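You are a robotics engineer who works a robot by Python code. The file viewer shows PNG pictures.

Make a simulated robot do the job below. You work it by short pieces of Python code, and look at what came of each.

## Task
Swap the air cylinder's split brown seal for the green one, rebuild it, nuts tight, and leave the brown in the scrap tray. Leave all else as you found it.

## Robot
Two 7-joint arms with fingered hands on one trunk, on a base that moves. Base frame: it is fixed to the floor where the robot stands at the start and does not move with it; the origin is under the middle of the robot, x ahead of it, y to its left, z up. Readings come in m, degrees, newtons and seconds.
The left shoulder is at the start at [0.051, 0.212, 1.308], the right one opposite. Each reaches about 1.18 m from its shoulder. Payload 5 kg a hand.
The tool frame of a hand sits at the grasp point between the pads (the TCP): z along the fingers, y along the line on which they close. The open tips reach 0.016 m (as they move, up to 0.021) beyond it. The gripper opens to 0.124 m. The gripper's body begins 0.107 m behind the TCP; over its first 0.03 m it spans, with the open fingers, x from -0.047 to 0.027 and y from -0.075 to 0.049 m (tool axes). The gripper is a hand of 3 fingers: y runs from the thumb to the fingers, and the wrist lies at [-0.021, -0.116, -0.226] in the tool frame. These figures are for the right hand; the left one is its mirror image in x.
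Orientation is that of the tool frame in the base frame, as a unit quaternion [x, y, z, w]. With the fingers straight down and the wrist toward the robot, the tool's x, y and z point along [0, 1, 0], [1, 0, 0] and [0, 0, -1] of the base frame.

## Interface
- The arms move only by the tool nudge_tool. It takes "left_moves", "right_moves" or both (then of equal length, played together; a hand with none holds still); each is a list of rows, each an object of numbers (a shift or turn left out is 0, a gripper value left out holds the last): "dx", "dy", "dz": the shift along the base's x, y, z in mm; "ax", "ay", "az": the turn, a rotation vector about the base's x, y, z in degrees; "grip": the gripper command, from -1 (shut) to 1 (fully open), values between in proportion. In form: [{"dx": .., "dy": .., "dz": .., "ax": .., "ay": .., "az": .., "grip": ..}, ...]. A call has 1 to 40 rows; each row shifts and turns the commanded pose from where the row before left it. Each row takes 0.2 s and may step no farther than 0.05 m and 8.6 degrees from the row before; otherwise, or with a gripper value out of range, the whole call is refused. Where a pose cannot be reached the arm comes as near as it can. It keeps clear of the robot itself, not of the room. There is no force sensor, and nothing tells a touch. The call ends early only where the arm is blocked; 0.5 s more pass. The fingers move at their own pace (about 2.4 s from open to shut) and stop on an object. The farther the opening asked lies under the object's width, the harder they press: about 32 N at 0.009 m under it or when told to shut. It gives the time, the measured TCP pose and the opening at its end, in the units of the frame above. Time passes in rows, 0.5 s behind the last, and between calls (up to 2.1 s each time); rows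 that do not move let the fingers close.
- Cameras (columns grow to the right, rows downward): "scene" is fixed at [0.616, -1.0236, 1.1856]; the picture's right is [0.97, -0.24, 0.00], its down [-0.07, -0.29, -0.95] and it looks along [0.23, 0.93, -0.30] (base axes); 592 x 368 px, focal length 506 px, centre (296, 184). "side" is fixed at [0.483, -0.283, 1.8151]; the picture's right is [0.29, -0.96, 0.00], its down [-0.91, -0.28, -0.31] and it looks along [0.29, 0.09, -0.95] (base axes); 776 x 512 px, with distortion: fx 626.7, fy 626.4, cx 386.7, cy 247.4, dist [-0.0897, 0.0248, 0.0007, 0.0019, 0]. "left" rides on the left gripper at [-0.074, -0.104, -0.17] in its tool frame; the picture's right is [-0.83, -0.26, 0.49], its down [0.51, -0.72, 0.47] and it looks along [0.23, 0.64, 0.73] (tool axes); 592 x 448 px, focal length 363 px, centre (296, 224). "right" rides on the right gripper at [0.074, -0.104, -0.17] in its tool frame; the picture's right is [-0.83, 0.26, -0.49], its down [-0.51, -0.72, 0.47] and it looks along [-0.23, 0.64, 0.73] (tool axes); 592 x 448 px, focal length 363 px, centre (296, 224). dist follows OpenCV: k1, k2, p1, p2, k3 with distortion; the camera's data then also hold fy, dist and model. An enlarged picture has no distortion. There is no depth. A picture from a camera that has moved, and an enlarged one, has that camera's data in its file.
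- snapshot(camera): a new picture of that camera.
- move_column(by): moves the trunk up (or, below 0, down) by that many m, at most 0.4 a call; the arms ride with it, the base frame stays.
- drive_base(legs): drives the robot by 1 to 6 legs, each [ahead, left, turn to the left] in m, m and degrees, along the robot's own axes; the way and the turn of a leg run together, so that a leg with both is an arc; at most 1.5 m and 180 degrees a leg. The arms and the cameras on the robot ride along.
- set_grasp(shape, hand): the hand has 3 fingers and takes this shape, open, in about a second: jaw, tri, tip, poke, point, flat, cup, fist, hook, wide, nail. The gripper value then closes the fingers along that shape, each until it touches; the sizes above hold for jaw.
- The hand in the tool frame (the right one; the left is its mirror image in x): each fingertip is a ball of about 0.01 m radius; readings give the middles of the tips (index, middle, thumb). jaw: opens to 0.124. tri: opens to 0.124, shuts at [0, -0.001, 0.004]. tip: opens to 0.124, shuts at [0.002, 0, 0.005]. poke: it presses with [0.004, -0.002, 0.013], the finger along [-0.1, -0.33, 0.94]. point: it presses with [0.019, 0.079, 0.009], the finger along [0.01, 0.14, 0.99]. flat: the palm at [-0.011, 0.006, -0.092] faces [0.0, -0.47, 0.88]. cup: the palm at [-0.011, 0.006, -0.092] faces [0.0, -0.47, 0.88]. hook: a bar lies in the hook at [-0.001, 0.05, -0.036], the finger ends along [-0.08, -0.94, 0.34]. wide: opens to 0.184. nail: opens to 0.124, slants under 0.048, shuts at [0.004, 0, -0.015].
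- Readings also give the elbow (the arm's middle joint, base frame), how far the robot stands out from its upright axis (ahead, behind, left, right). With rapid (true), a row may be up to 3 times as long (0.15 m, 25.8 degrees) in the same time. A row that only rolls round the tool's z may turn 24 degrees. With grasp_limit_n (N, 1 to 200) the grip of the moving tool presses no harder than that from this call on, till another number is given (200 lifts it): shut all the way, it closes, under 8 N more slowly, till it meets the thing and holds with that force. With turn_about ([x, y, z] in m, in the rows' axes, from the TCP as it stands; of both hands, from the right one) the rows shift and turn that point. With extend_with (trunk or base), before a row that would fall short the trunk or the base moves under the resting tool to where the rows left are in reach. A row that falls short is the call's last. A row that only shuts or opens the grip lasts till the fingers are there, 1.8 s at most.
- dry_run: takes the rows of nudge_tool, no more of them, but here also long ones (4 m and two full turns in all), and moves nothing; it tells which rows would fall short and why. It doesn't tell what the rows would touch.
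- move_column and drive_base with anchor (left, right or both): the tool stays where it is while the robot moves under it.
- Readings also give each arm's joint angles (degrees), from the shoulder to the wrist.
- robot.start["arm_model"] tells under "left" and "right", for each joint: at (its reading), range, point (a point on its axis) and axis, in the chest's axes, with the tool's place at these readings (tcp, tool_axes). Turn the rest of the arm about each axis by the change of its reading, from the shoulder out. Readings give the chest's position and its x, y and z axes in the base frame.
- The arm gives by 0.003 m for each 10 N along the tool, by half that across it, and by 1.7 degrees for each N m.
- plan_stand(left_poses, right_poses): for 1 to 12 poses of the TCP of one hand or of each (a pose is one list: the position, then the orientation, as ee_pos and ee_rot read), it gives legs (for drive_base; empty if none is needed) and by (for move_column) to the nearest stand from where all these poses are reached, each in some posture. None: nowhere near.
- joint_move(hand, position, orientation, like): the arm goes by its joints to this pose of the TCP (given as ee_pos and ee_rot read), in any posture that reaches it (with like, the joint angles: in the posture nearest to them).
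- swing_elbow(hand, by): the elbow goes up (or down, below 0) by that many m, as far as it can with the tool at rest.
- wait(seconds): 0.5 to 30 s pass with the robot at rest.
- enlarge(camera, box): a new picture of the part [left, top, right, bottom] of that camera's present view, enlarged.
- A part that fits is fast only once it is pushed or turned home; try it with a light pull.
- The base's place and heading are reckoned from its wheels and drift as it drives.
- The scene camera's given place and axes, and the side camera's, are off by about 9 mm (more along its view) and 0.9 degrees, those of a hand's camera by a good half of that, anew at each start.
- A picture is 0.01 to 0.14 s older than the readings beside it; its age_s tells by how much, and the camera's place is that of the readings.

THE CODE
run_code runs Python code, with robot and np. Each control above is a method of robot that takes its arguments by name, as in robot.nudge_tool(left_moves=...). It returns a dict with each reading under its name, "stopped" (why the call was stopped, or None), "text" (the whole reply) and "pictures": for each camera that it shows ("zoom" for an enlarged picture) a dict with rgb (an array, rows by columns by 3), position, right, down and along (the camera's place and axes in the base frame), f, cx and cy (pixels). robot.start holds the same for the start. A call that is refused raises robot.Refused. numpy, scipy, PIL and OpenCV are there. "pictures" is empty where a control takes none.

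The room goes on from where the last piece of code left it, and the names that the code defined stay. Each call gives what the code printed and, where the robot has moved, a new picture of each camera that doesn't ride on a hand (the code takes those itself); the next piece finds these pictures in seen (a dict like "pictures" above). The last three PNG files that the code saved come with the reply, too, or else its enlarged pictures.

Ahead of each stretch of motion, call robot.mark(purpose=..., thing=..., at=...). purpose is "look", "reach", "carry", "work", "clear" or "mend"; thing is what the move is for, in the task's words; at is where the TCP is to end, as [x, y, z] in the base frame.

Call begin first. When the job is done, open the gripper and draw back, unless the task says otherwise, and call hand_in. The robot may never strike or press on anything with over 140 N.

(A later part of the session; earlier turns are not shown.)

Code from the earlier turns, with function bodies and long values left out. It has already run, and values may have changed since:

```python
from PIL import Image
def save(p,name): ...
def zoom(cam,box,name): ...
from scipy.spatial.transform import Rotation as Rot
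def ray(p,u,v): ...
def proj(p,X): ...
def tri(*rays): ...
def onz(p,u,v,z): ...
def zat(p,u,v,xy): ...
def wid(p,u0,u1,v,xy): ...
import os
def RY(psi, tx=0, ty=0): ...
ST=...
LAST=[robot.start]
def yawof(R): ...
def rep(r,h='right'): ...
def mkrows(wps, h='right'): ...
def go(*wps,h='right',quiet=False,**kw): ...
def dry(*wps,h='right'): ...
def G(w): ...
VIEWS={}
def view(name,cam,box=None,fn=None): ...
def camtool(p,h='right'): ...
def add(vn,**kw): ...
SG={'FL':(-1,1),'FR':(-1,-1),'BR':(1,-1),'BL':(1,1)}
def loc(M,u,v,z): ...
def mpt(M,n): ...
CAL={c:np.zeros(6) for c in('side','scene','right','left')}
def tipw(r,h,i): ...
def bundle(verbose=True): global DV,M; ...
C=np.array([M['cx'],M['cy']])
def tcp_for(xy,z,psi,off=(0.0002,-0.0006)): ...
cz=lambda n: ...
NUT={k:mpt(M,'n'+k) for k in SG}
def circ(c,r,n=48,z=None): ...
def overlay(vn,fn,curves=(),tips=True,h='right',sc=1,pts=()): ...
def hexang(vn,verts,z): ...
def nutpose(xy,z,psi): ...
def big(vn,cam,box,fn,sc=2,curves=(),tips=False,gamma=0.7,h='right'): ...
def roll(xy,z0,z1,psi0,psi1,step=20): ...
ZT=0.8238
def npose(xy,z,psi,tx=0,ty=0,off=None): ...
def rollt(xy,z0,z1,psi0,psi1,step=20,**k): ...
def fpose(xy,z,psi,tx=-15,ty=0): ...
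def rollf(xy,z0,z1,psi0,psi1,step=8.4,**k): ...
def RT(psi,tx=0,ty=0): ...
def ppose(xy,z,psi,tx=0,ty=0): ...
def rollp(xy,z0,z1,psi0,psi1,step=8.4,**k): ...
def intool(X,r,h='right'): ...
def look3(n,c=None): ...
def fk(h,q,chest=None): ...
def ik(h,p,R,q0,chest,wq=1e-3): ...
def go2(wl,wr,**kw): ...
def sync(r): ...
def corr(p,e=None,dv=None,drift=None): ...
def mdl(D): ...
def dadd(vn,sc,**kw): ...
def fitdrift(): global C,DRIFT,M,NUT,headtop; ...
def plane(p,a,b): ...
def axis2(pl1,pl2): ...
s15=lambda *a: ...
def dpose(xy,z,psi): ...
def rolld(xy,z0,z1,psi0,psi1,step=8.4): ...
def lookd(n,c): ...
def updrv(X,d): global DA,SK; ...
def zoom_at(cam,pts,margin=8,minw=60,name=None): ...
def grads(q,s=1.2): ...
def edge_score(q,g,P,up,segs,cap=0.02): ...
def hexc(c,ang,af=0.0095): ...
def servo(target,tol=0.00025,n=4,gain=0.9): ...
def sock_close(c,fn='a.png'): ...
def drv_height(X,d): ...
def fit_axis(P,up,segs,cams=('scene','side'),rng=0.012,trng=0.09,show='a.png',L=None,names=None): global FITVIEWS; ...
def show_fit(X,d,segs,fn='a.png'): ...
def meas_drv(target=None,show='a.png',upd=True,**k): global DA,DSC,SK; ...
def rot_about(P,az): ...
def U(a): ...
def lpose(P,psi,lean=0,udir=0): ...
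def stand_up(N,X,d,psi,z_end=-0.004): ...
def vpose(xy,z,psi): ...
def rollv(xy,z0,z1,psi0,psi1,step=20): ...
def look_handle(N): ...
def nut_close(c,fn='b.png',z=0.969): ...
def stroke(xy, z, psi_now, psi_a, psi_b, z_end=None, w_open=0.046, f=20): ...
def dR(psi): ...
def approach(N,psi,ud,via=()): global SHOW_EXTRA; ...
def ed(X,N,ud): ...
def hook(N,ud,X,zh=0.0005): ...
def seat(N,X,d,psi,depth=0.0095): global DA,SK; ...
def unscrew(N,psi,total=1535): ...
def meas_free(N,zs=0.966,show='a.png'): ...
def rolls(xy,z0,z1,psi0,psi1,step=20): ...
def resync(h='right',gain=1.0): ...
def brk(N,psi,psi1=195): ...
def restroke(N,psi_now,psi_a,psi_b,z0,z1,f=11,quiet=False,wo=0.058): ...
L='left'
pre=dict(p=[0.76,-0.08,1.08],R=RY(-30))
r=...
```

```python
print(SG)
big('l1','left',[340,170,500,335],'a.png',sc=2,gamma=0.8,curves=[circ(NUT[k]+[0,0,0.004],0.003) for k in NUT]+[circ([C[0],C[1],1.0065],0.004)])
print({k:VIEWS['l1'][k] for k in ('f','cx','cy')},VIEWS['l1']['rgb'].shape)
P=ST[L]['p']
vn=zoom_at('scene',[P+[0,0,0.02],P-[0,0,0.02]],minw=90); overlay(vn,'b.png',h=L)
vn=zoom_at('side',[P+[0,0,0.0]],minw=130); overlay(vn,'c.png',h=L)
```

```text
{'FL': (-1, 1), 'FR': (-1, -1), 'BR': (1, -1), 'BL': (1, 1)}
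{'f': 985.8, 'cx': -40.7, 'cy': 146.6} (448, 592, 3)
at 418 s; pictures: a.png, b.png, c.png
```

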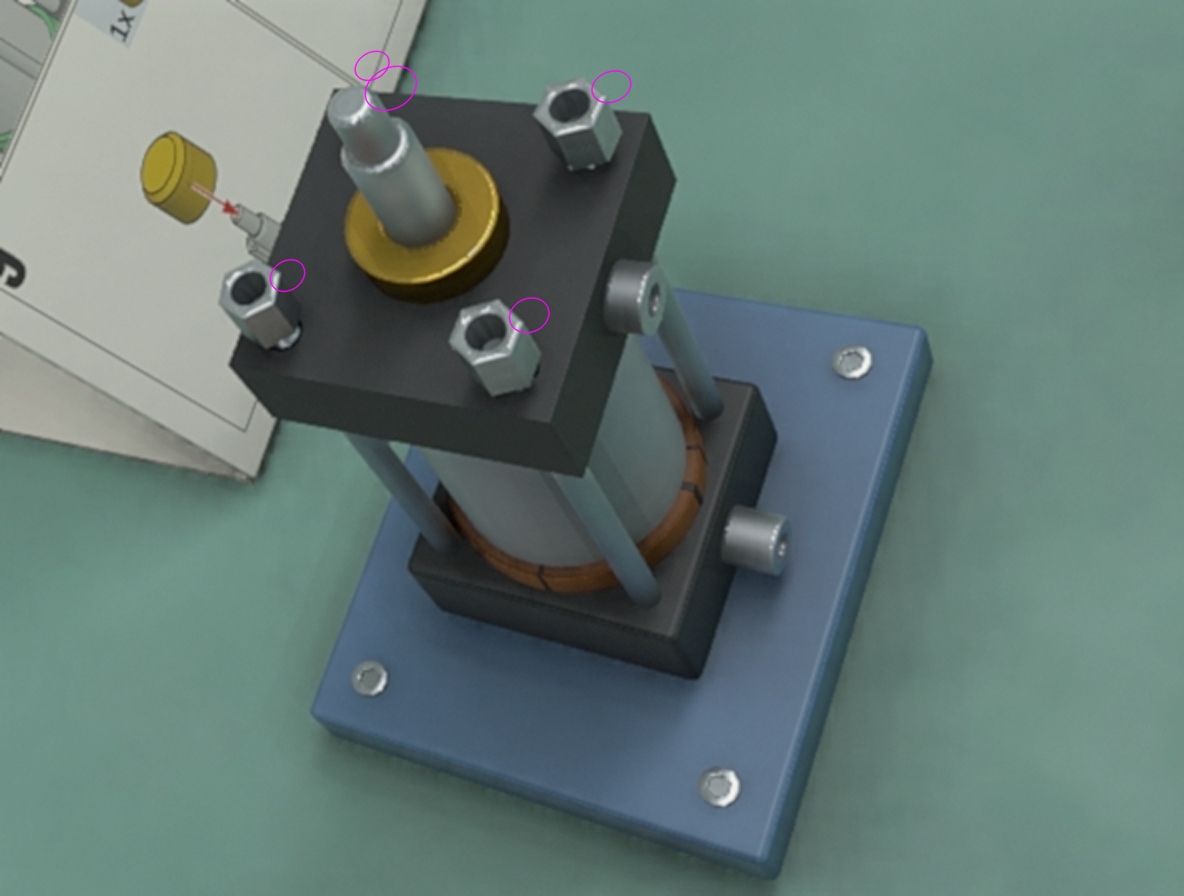

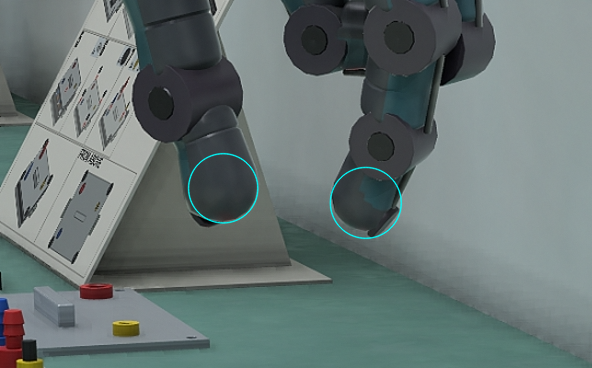

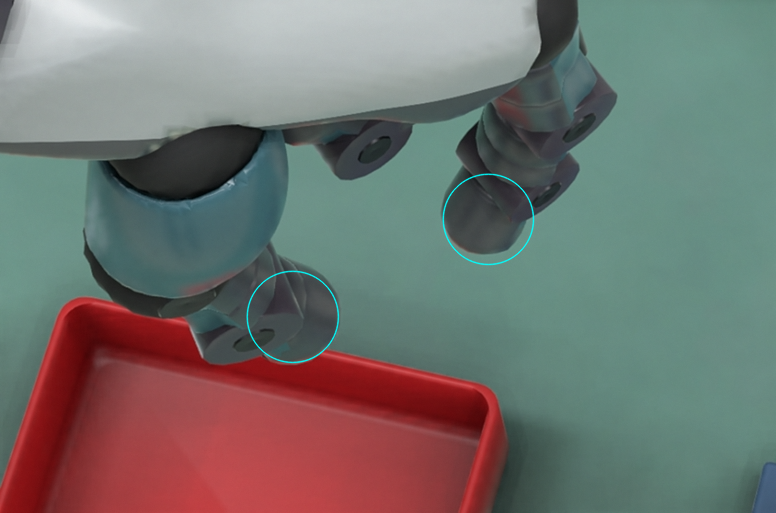

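```python
from scipy.optimize import least_squares
obs=[('l1',NUT['FR']+[0,0,.004],570,103),('l1',NUT['FL']+[0,0,.004],487,327),('l1',NUT['BL']+[0,0,.004],248,289),('l1',np.array([C[0],C[1],1.0065]),351,109)]
for n,u,v in [('hFR',648,114),('hFL',551,423),('hBL',231,365),('hBR',334,90),('gFR',676,180),('gFL',583,474),('gBL',274,414),('sFR',852,361),('sFL',720,787),('sBL',370,678),('pU',655,298),('pL',783,547)]: obs.append(('l1',mpt(M,n),u,v))
LOBS=[(vn,P,(u-0.5)/2,(v-0.5)/2) for vn,P,u,v in obs]
def lres(e,O):
    out=[]
    for vn,P,u,v in O:
        q=corr(VIEWS[vn],e); out+=list((proj(q,P)[0]-[u,v])/q['f']*((P-q['position'])@q['along'])/0.0004)
    return np.r_[out,e[:3]/0.004,e[3:]/0.008]
s=least_squares(lres,np.zeros(6),args=(LOBS,),x_scale=0.005); print(s.x,(lres(s.x,LOBS)[:-6]*0.4).round(2)); CAL['left']=s.x
# nuts from above
vn=zoom_at('side',[NUT[k] for k in NUT],margin=10,name='nt'); 
VIEWS['nt']['rgb']=(255*(VIEWS['nt']['rgb']/255.)**0.75).astype('uint8')
overlay('nt','a.png',[hexc(NUT[k]+[0,0,0.004],a) for k,a in (('FL',0),('FR',59),('BL',17.5))],tips=False,sc=2)
```

```text
[ 0.0031 -0.0017 -0.0017  0.0024  0.0078  0.0032] [-0.04 -0.26  0.22  0.28  0.42  0.04 -0.11 -0.77  0.51  0.39 -0.77 -0.01
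 -0.4  -0.6   0.79 -0.44  0.32  0.46 -0.61  0.64 -0.28 -0.03 -0.62 -0.3
  0.7  -0.3   0.37  0.98 -0.22  0.67 -0.25 -0.78]
at 418 s; pictures: a.png
```

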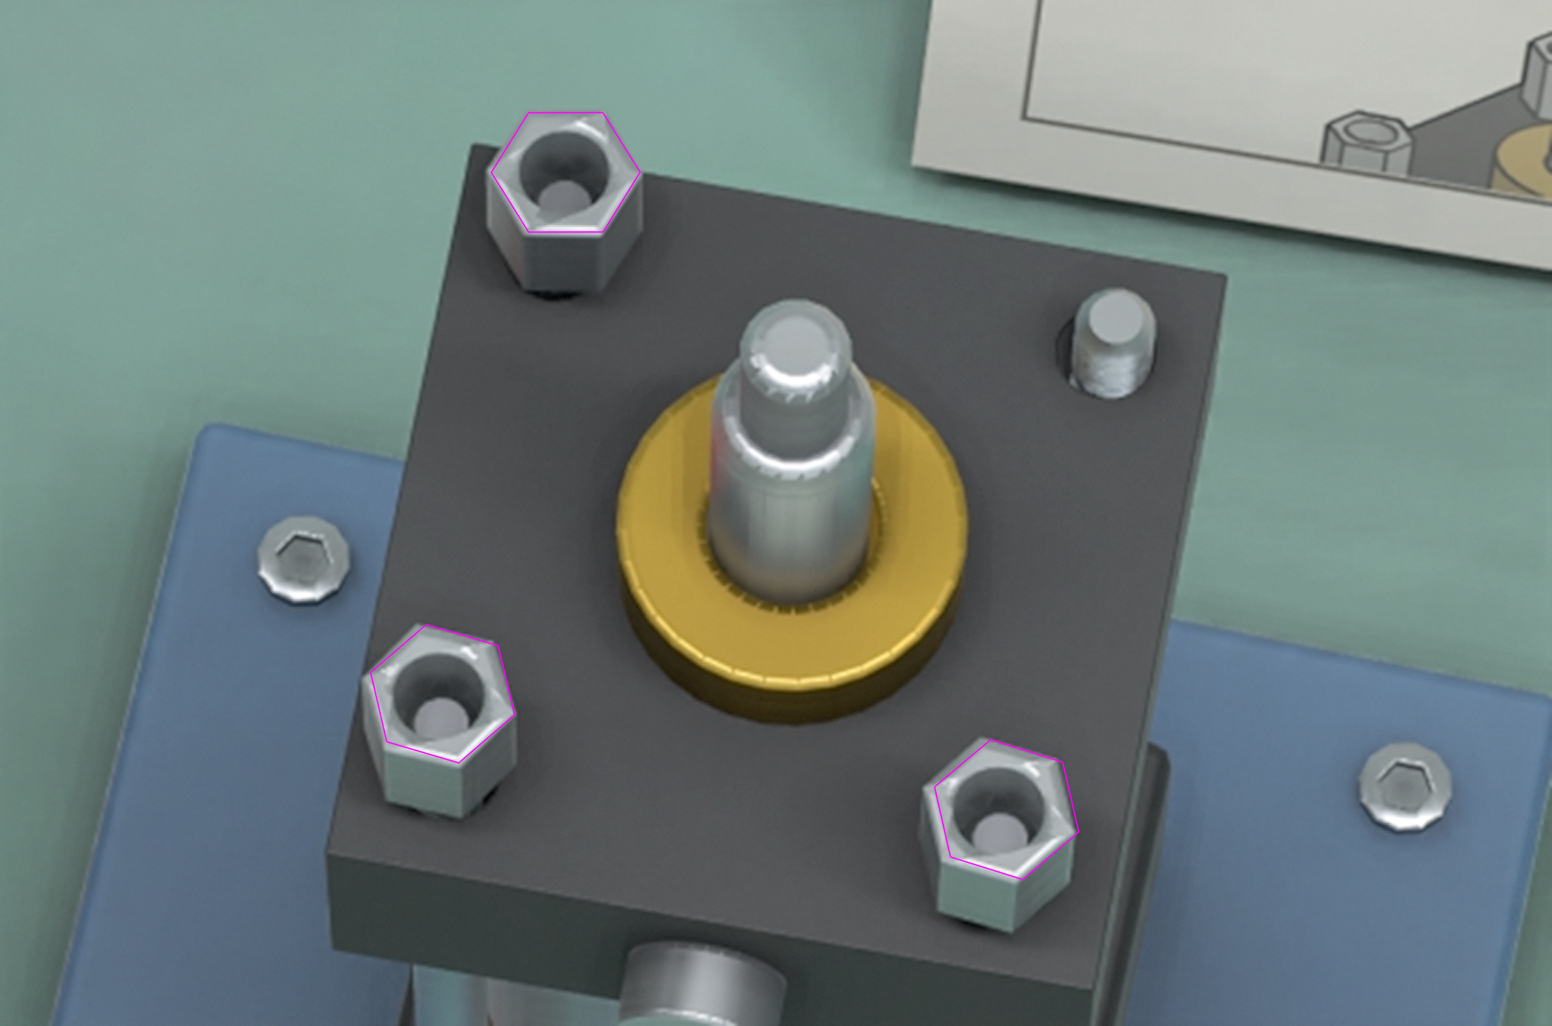

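```python
PBL=np.array([-0.0002,-0.001,0.0035])
def lp(xy,z,psi,tx=0,ty=0,pb=None):
    R=RT(psi,tx,ty); return dict(p=np.r_[xy[:2],z]-R.apply(PBL if pb is None else pb),R=R)
def lroll(xy,z0,z1,psi0,psi1,step=8.4,**k):
    n=int(np.ceil(abs(psi1-psi0)/step-1e-6))
    return [dict(**lp(xy,z0+(z1-z0)*(i+1)/n,psi0+(psi1-psi0)*(i+1)/n,**k),w=25.5) for i in range(n)]
def gl(*w,**k): 
    r=go(*w,h='left',**k)
    for key in r:
        if 'reach' in key: print('!!',key,r[key])
    return r
def tile(vn,curves=(),tips=False,S=400,gamma=0.75,asp=1.0):
    VIEWS['_s']=dict(VIEWS[vn],rgb=(255*(VIEWS[vn]['rgb']/255.)**gamma).astype('uint8')); overlay('_s','_t.png',curves,tips=tips,h='left'); im=Image.open('_t.png'); W,H=im.size
    hw=min(W/2,H/2*asp); a=np.asarray(im.crop((int(W/2-hw),0,int(W/2+hw),H)).resize((int(S*2*hw/H),S),Image.LANCZOS)); os.remove('_t.png'); return a
def lk(P,curves=(),tips=True,fn='a.png',cams=('scene','side','left'),size=0.07,S=420,asp=1.0):
    ts=[]
    for cam in cams:
        f={'scene':506,'side':627,'left':363}[cam]; pos={'scene':np.array([0.616,-1.0236,1.1856]),'side':np.array([0.483,-0.283,1.815]),'left':ST[L]['p']+ST[L]['R'].apply([-0.074,-0.104,-0.17])}[cam]
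        W,H={'scene':(592,368),'side':(776,512),'left':(592,448)}[cam]
        vn=zoom_at(cam,[P],margin=1,minw=size*f/np.linalg.norm(P-pos)*W/H,name='k_'+cam); ts.append(tile(vn,curves,tips,S,asp=asp))
    Image.fromarray(np.hstack(ts)).save(fn)
ZB=0.9773; N=NUT['BL']
r=gl(dict(**lp(N+[0,0.012,0],1.015,-42.5),g=G(0.022),v=30),dict(**lp(N,0.995,-42.5)),dict(**lp(N,ZB,-42.5),n=2))
lk(N+[0,0,0.002],[hexc(N+[0,0,0.004],17.5)])
```

```text
t=419.4 pos=[ 0.8173 -0.1851  0.9826] err_mm=[ 0.5824 -0.5409  1.8   ] yaw=-42.4 roterr=[0.06 0.15 0.15] w=0.0205 stopped=None
   tips [[-0.7, 20.8, 6.6], [13.2, -3.9, -56.2], [-0.4, -20.7, 4.0]]
at 419 s; pictures: scene, side, a.png
```

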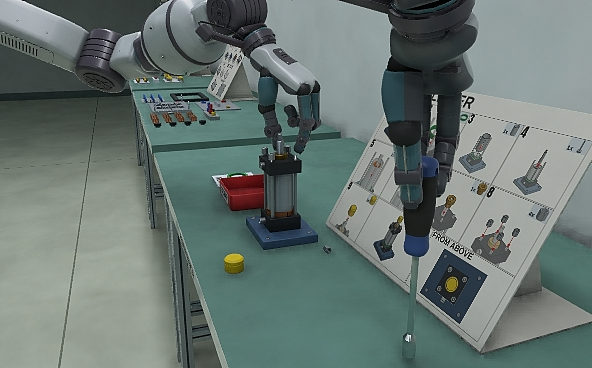

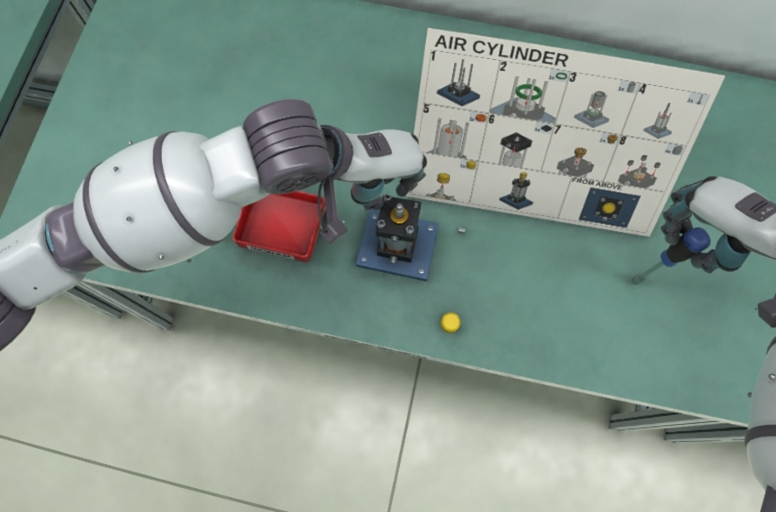

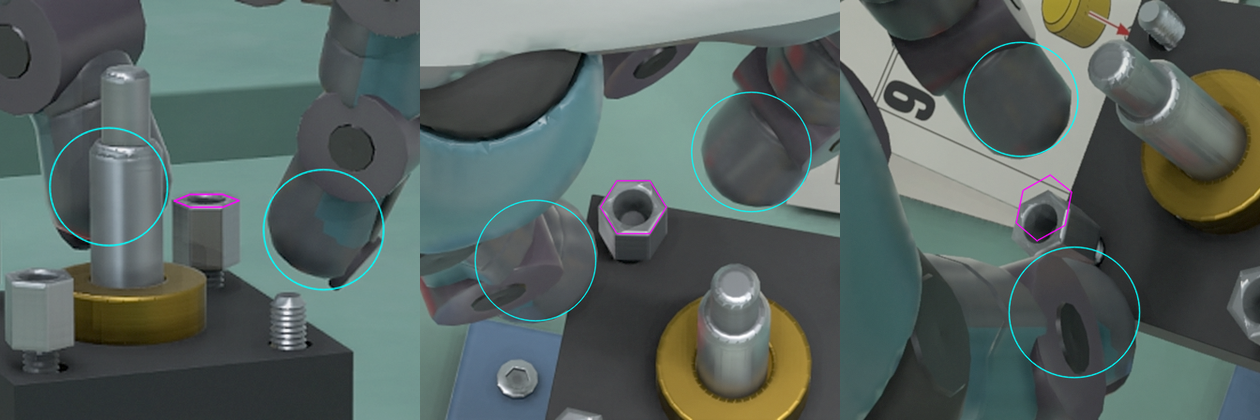

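```python
view('l2','left',[290,235,410,326],'b.png')
off=-U(-42.5)*0.0012
robot.mark(purpose='work',thing='rear left nut',at=lp(N,ZB,0)['p'].tolist())
r=gl(dict(**lp(N+off,ZB,-42.5)),dict(g=-1),grasp_limit_n=8)
lk(N+[0,0,0.002],[hexc(N+[0,0,0.004],17.5)],tips=False)
```

```text
t=421.0 pos=[ 0.8186 -0.1852  0.9826] err_mm=[ 2.7671 -1.4516  1.8   ] yaw=-42.4 roterr=[-0.05  0.1   0.15] w=0.0041 stopped=None
   tips [[-2.3, 11.6, 6.4], [13.2, -3.8, -64.8], [0.4, -14.9, 3.0]]
at 421 s; pictures: scene, side, b.png, a.png
```

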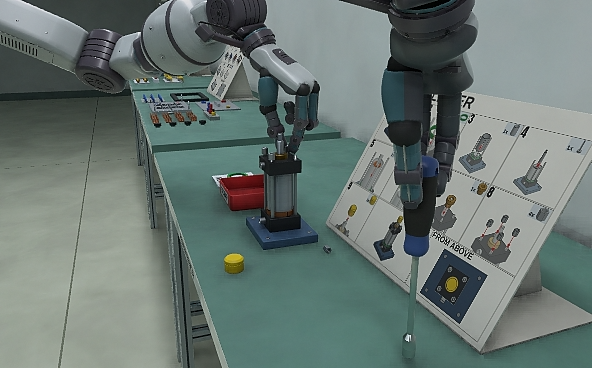

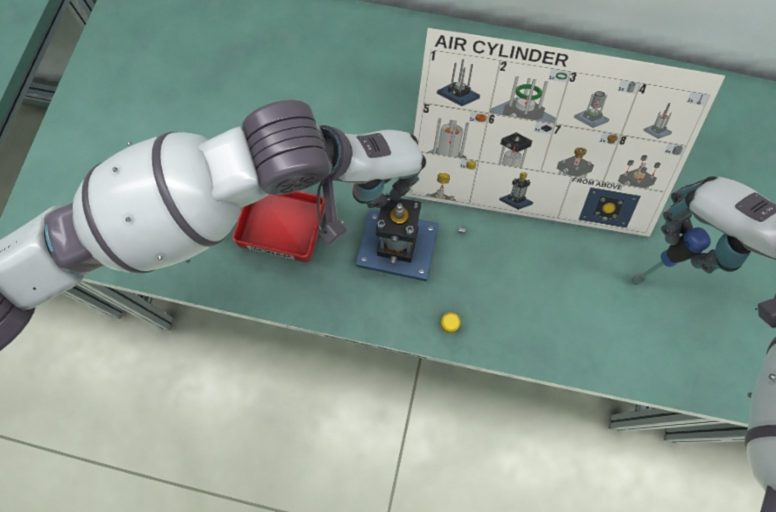

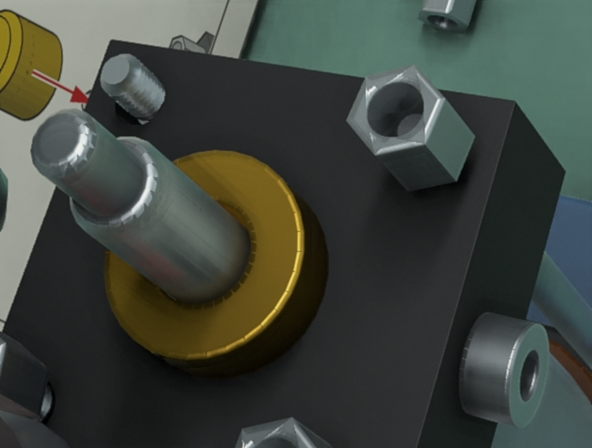

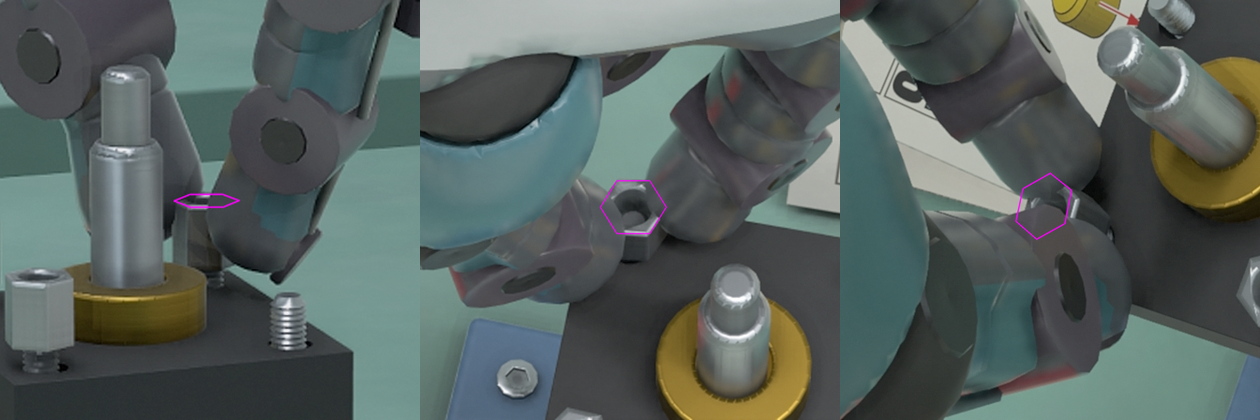

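```python
r=gl(*lroll(N+off,ZB,ZB+0.0002,-42.5,2,7.5),dict(d=[0,0,0.003]),dict(d=[0,0,0.004]))
lk(N+[0,0,0.002],[hexc(N+[0,0,0.004],2)],tips=False,cams=('scene','left'))
```

```text
t=423.1 pos=[ 0.8183 -0.1841  0.9885] err_mm=[ 2.3471 -1.1145  0.5   ] yaw=2.4 roterr=[0.16 0.33 0.43] w=0.0028 stopped=None
   tips [[-3.1, 10.1, 6.3], [13.5, -4.5, -70.7], [-0.2, -15.0, 4.1]]
at 423 s; pictures: scene, side, a.png
```

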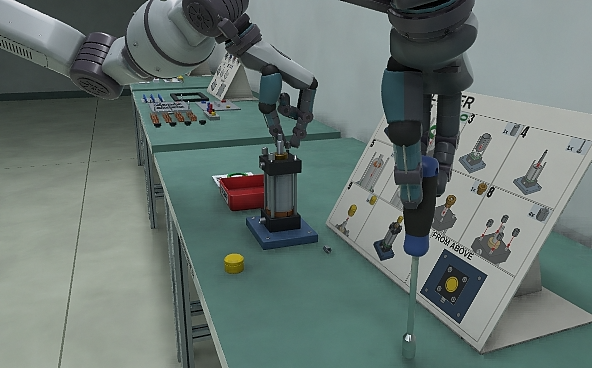

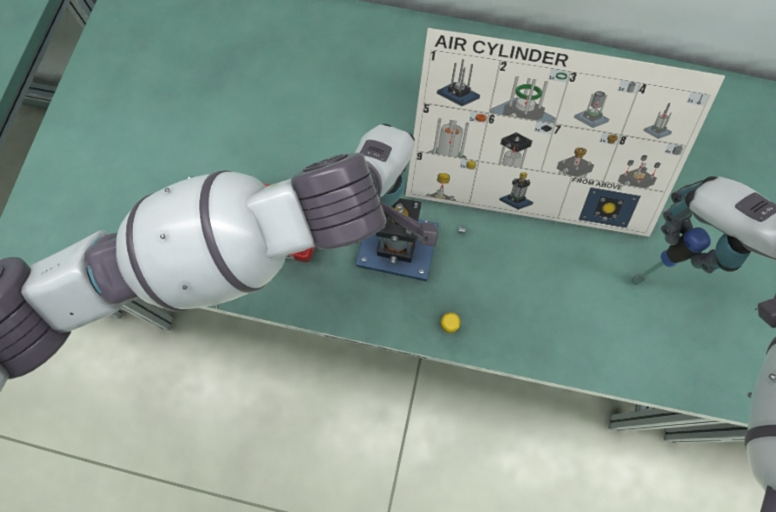

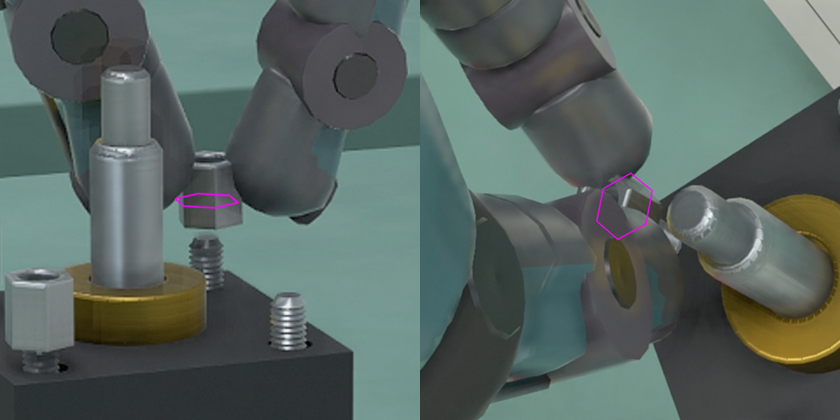

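```python
PK=[np.array([0.785,-0.345]),np.array([0.780,-0.385]),np.array([0.775,-0.425])]
robot.mark(purpose='carry',thing='rear left nut',at=lp(PK[0],ZT+0.011,-12)['p'].tolist())
r=gl(dict(**lp(N+[0.004,0,0],1.03,0),v=25),dict(**lp([0.805,-0.285],1.02,-6)),dict(**lp(PK[0]+[0,0.005],0.94,-12)),dict(**lp(PK[0],ZT+0.03,-12)),dict(**lp(PK[0],ZT+0.0135,-12),n=2))
Pn=np.r_[PK[0],ZT]; lk(Pn+[0,0,0.012],[circ(Pn,0.0055)],tips=False,cams=('scene','left'))
```

```text
t=426.2 pos=[ 0.7863 -0.3469  0.8415] err_mm=[ 0.2803 -1.8877  0.7   ] yaw=-12.0 roterr=[ 0.03  0.32 -0.02] w=0.0033 stopped=None
   tips [[-4.2, 9.8, 5.8], [12.8, -3.0, -71.8], [-1.2, -15.3, 3.6]]
at 426 s; pictures: scene, side, a.png
```

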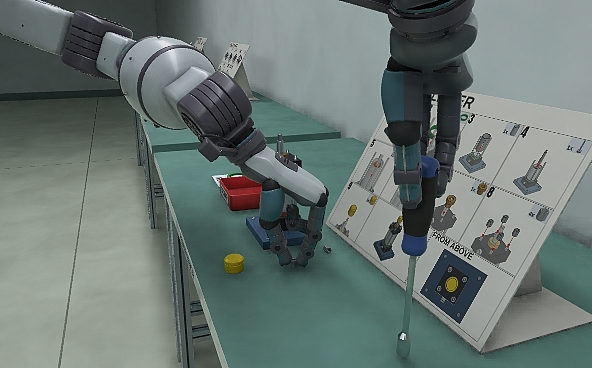

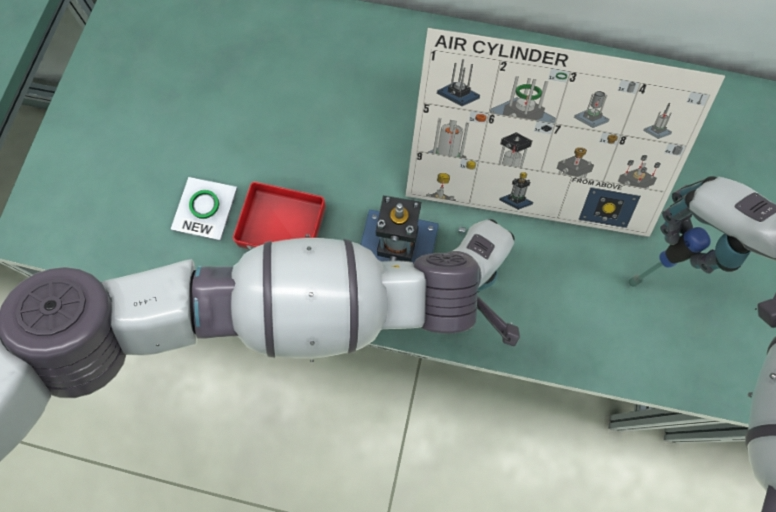

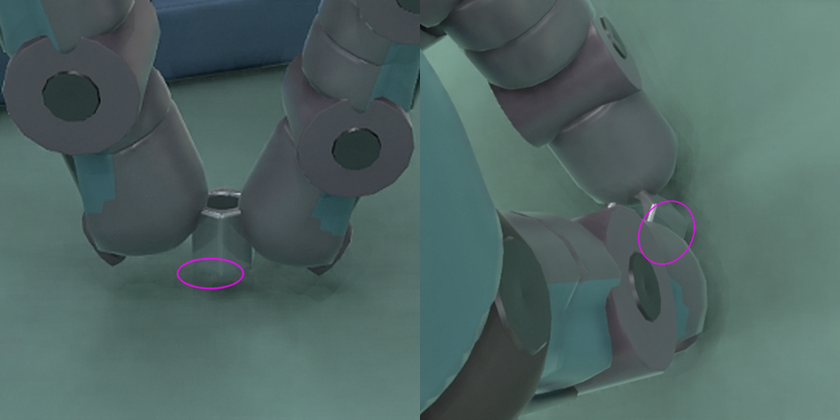

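```python
rep(LAST[0],'right'); print(LAST[0]['chest position'],LAST[0]['chest axes'])
r=gl(dict(d=[0,0,-0.0026],n=2),dict(g=G(0.022)))
lk(Pn+[0,0,0.012],[circ(Pn,0.0055)],tips=False,cams=('scene','left'))
```

```text
t=426.2 pos=[ 0.8518 -0.5992  1.0289] err_mm=[ 1.8741 -0.529   0.694 ] yaw=45.1 roterr=[-0.19  0.03  0.08] w=0.0228 stopped=None
   tips [[11.9, 18.2, 3.7], [-12.7, 21.0, 4.5], [0.5, -25.0, 4.2]]
[0.0351, -0.0008, 1.3158] [[0.9392, -0.0063, -0.3432], [0.0068, 1.0, 0.0003], [0.3432, -0.0026, 0.9393]]
t=428.2 pos=[ 0.7866 -0.3471  0.8376] err_mm=[ 0.5803 -2.0877 -0.6   ] yaw=-12.0 roterr=[ 0.03  0.32 -0.02] w=0.0225 stopped=None
   tips [[-2.1, 21.0, 5.5], [12.8, -5.0, -58.8], [-0.2, -21.3, 4.8]]
at 428 s; pictures: scene, side, a.png
```

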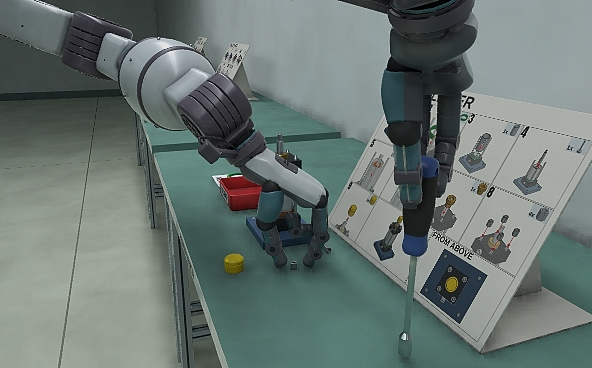

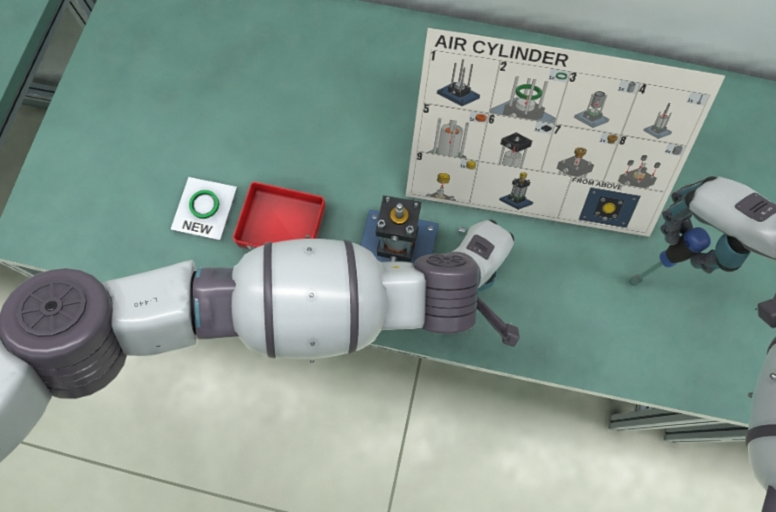

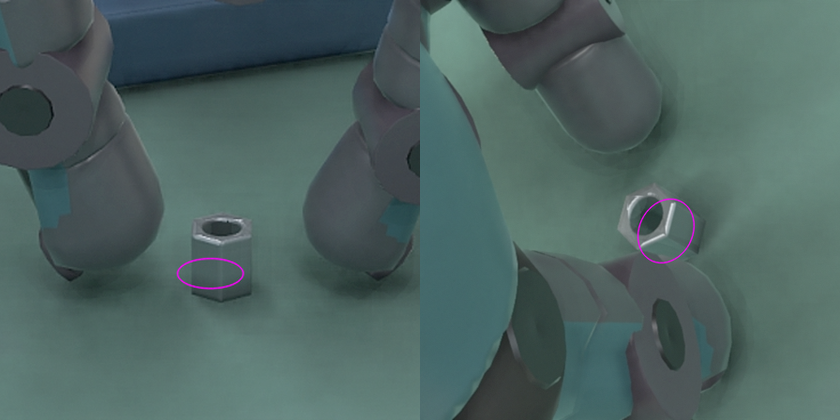

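```python
ST[L]['p']=ST[L]['p']+[0.0012,-0.00125,0.0009]; ZB=0.9781; ZP=0.8356
N=NUT['FR']+[0,0.0006,0]; psi=-58
robot.mark(purpose='reach',thing='front right nut',at=lp(N,ZB,psi)['p'].tolist())
r=gl(dict(d=[0,0,0.025]),dict(**lp([0.783,-0.325],0.96,-28)),dict(**lp([0.776,-0.27],1.01,-48)),dict(**lp(N+[-0.002,-0.003,0],1.003,psi),n=2),dict(**lp(N,0.99,psi)),dict(**lp(N,ZB,psi),n=2))
lk(N+[0,0,0.002],[hexc(N+[0,0,0.004],2)])
```

```text
t=431.0 pos=[ 0.7786 -0.229   0.9803] err_mm=[ 0.0726  0.5538 -1.3   ] yaw=-58.1 roterr=[ 0.33  0.09 -0.06] w=0.0225 stopped=None
   tips [[-2.1, 21.0, 5.5], [12.8, -3.4, -56.8], [-0.2, -21.3, 4.8]]
at 431 s; pictures: scene, side, a.png
```

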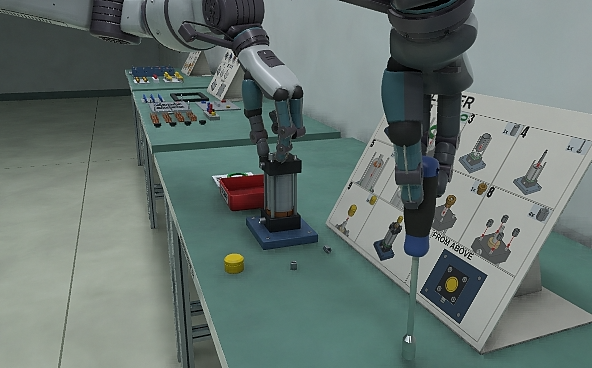

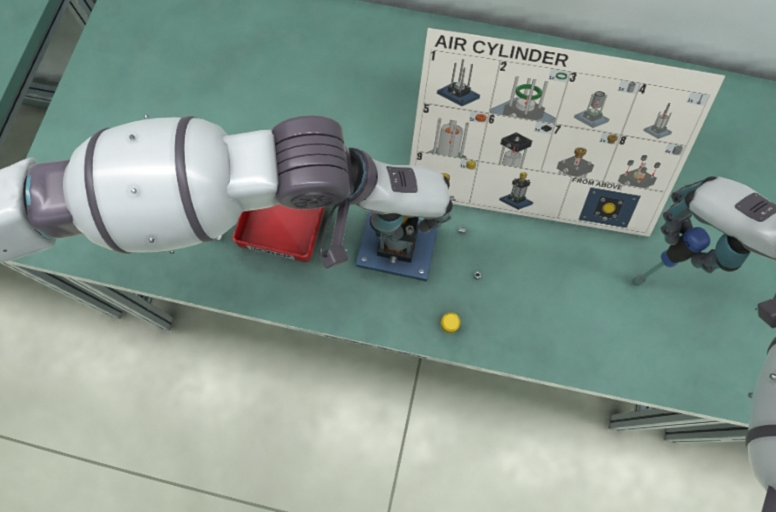

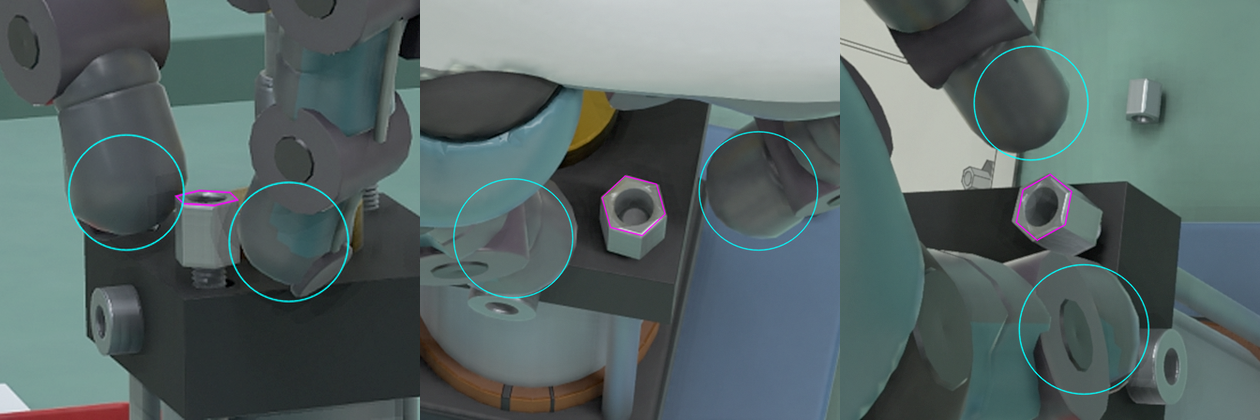

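```python
robot.mark(purpose='carry',thing='front right nut',at=lp(PK[1],ZP,-12)['p'].tolist())
r=gl(dict(g=-1),*lroll(N,ZB,ZB+0.0003,-58,-34,8),dict(d=[0,0,0.003]),dict(d=[0,0,0.005]),grasp_limit_n=7)
lk(N+[0,0,0.006],[],tips=False,cams=('scene','left'))
```

```text
t=433.5 pos=[ 0.7792 -0.2308  0.99  ] err_mm=[ 0.4313 -1.5949  0.1   ] yaw=-34.1 roterr=[ 0.05  0.16 -0.05] w=0.0059 stopped=None
   tips [[-3.2, 11.5, 4.9], [13.6, -4.5, -70.5], [0.2, -12.6, 4.0]]
at 434 s; pictures: scene, side, a.png
```

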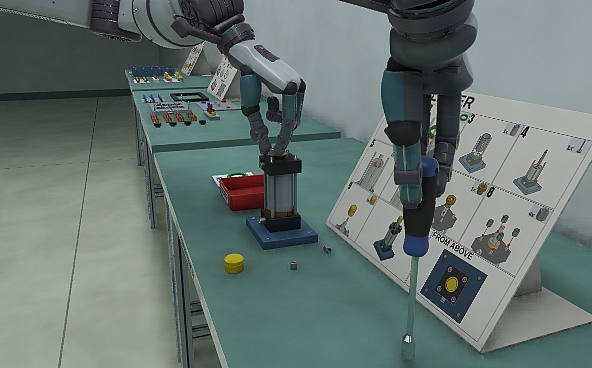

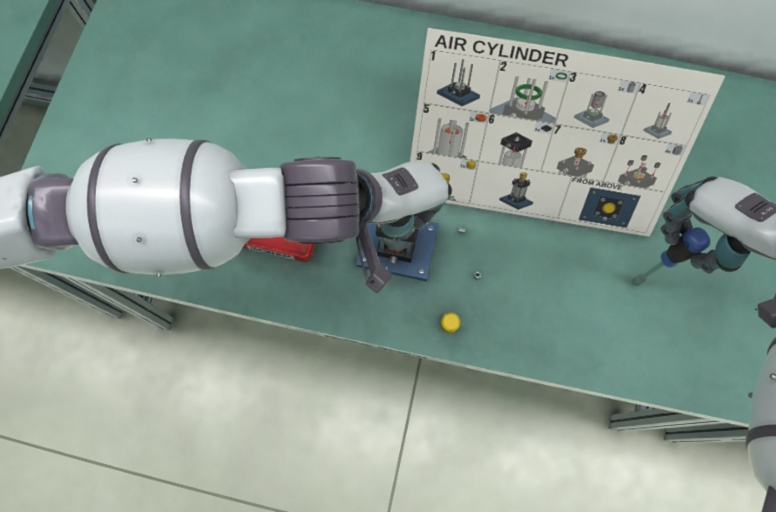

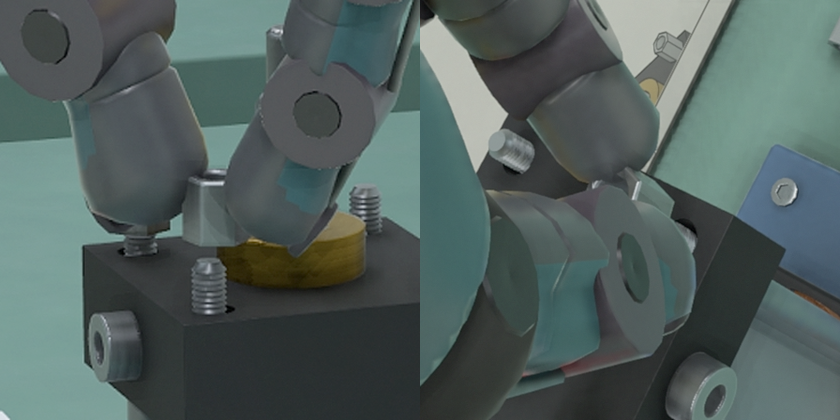

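```python
ZP=0.8351
r=gl(dict(**lp(N+[-0.002,-0.008,0],0.998,-30)),dict(**lp([0.776,-0.31],0.985,-20)),dict(**lp(PK[1]+[0,0.005],0.90,-12)),dict(**lp(PK[1],ZT+0.03,-12)),dict(**lp(PK[1],ZP+0.003,-12)),dict(**lp(PK[1],ZP,-12),n=2),dict(n=1),dict(g=G(0.022)))
Pn=np.r_[PK[1],ZT]; lk(Pn+[0,0,0.012],[circ(Pn,0.0055)],tips=False,cams=('scene','left'))
```

```text
t=438.0 pos=[ 0.7803 -0.3865  0.8397] err_mm=[-0.7197 -1.4877  1.1   ] yaw=-11.9 roterr=[-0.09 -0.07  0.07] w=0.0218 stopped=None
   tips [[-2.4, 20.9, 4.7], [12.0, -3.8, -58.5], [0.3, -20.6, 3.4]]
at 438 s; pictures: scene, side, a.png
```

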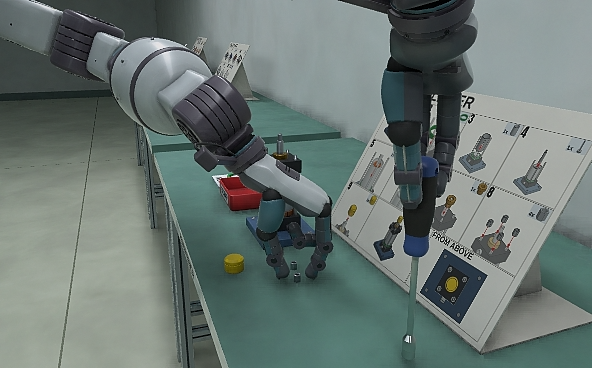

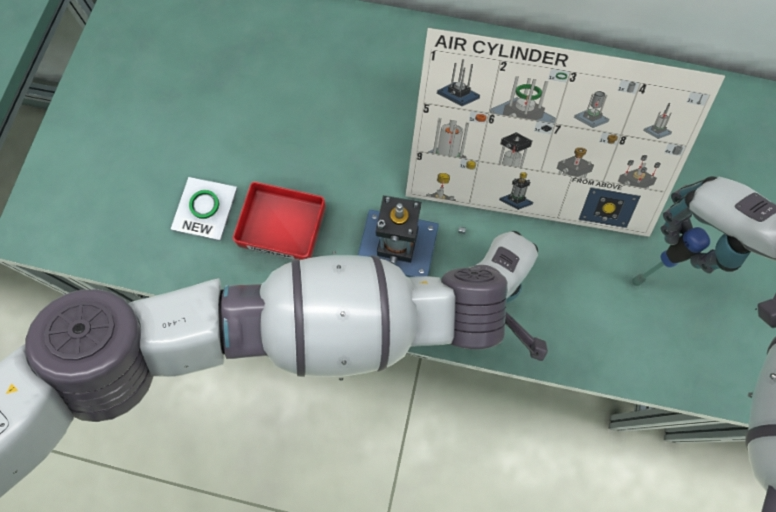

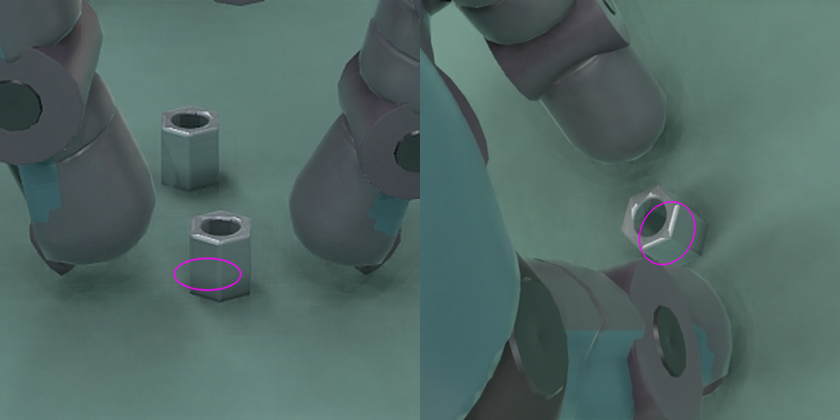

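```python
N=NUT['FL']+[0,0.0003,0]; psi=62
robot.mark(purpose='reach',thing='front left nut',at=lp(N,ZB,psi)['p'].tolist())
r=gl(dict(d=[0,0,0.025]),dict(**lp([0.770,-0.35],0.96,12)),dict(**lp([0.755,-0.26],1.025,42)),dict(**lp(N+[-0.006,0,0],1.018,psi)),dict(**lp(N,0.995,psi)),dict(**lp(N,ZB,psi),n=2))
lk(N+[0,0,0.002],[hexc(N+[0,0,0.004],2)])
```

```text
t=441.5 pos=[ 0.7748 -0.1847  0.9822] err_mm=[0.361  1.7358 0.6   ] yaw=62.2 roterr=[-0.08  0.14  0.23] w=0.0218 stopped=None
   tips [[-2.4, 20.9, 4.7], [12.1, -3.6, -57.1], [0.3, -20.6, 3.4]]
at 441 s; pictures: scene, side, a.png
```

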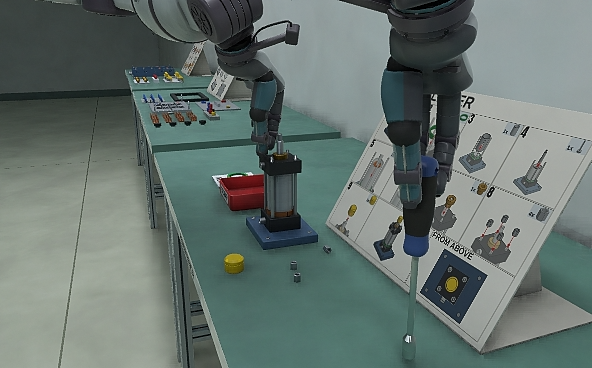

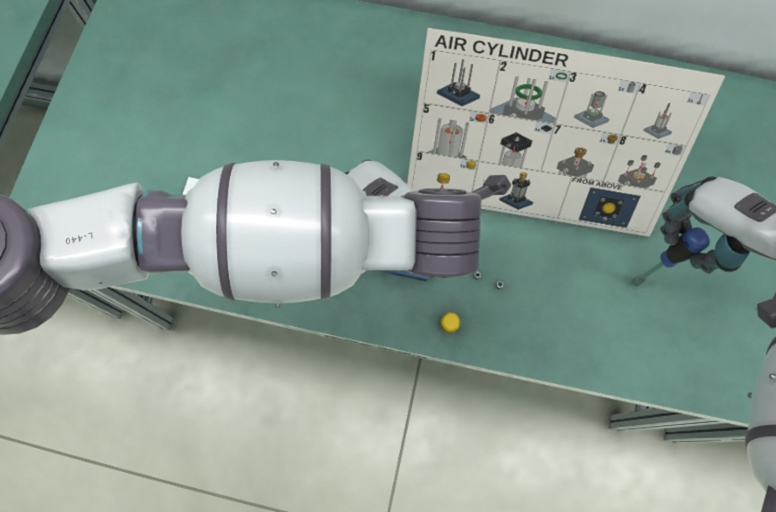

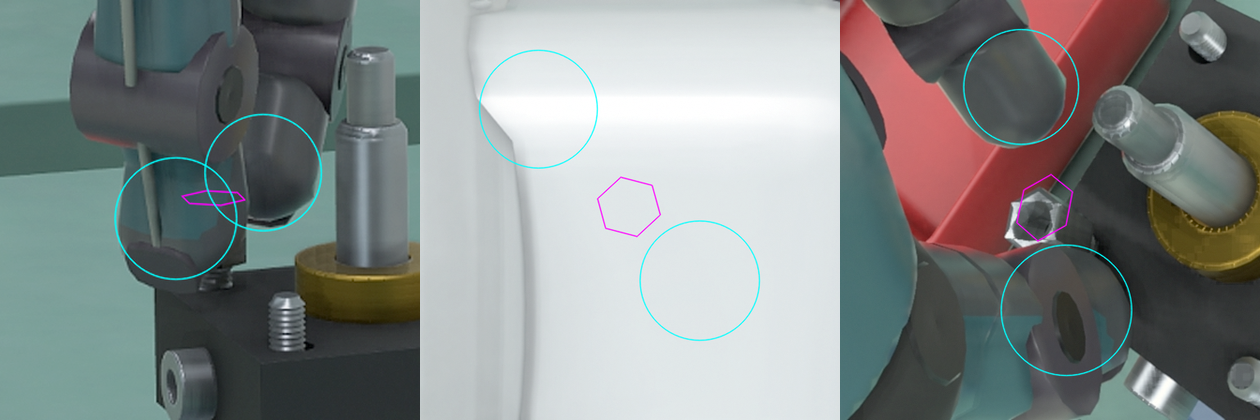

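```python
robot.mark(purpose='carry',thing='front left nut',at=lp(PK[2],ZP,-12)['p'].tolist())
r=gl(dict(d=-U(62)*0.001),dict(g=-1),dict(d=[0,0,0.003],az=4),dict(d=[0,0,0.005]),dict(d=[-0.004,0,0.008]),grasp_limit_n=7)
lk(N+[0,0,0.010],[],tips=False,cams=('scene','left'))
```

```text
t=443.7 pos=[ 0.7697 -0.1868  0.9971] err_mm=[-0.2696  0.5188 -0.5   ] yaw=66.3 roterr=[0.02 0.11 0.35] w=0.0071 stopped=None
   tips [[-2.9, 11.3, 5.7], [12.3, -3.8, -68.6], [-0.2, -13.8, 3.9]]
at 444 s; pictures: scene, side, a.png
```

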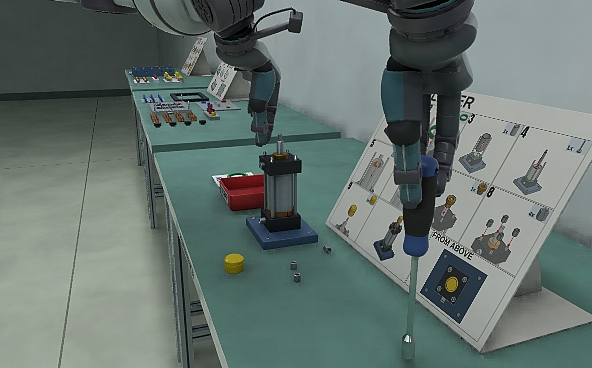

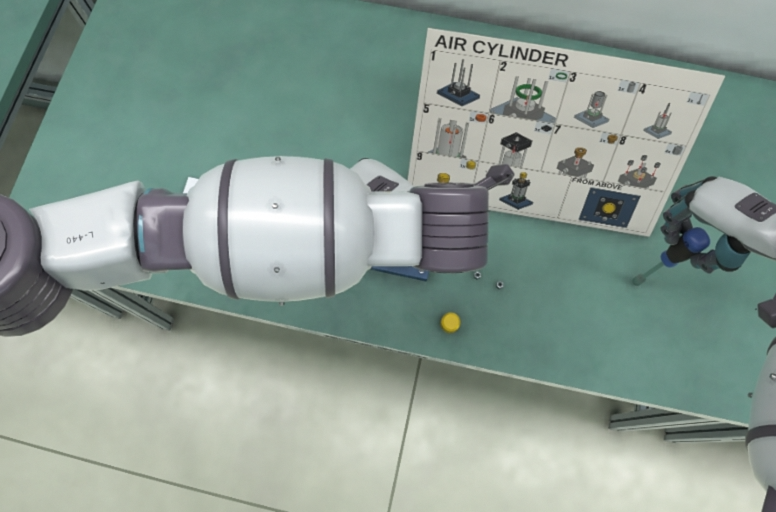

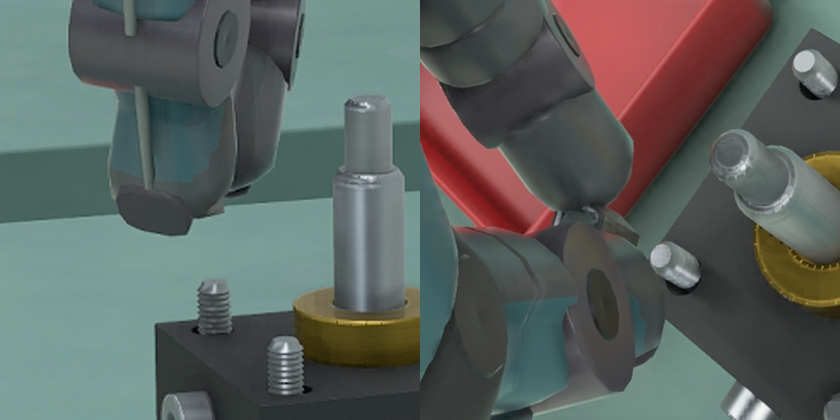

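```python
r=gl(dict(**lp([0.755,-0.20],1.022,58)),dict(**lp([0.76,-0.31],1.01,28)),dict(**lp(PK[2]+[0,0.008],0.90,-6)),dict(**lp(PK[2],ZT+0.03,-12)),dict(**lp(PK[2],ZP+0.003,-12),n=2))
Pn=np.r_[PK[2],ZT]; lk(Pn+[0,0,0.012],[circ(Pn,0.0055)],tips=False,cams=('scene','left'))
```

```text
t=446.9 pos=[ 0.7749 -0.4263  0.8411] err_mm=[-1.1197 -1.2877 -0.5   ] yaw=-11.6 roterr=[-0.06  0.25  0.39] w=0.0071 stopped=None
   tips [[-2.9, 11.3, 5.7], [12.3, -3.3, -69.6], [-0.2, -13.8, 3.9]]
at 447 s; pictures: scene, side, a.png
```

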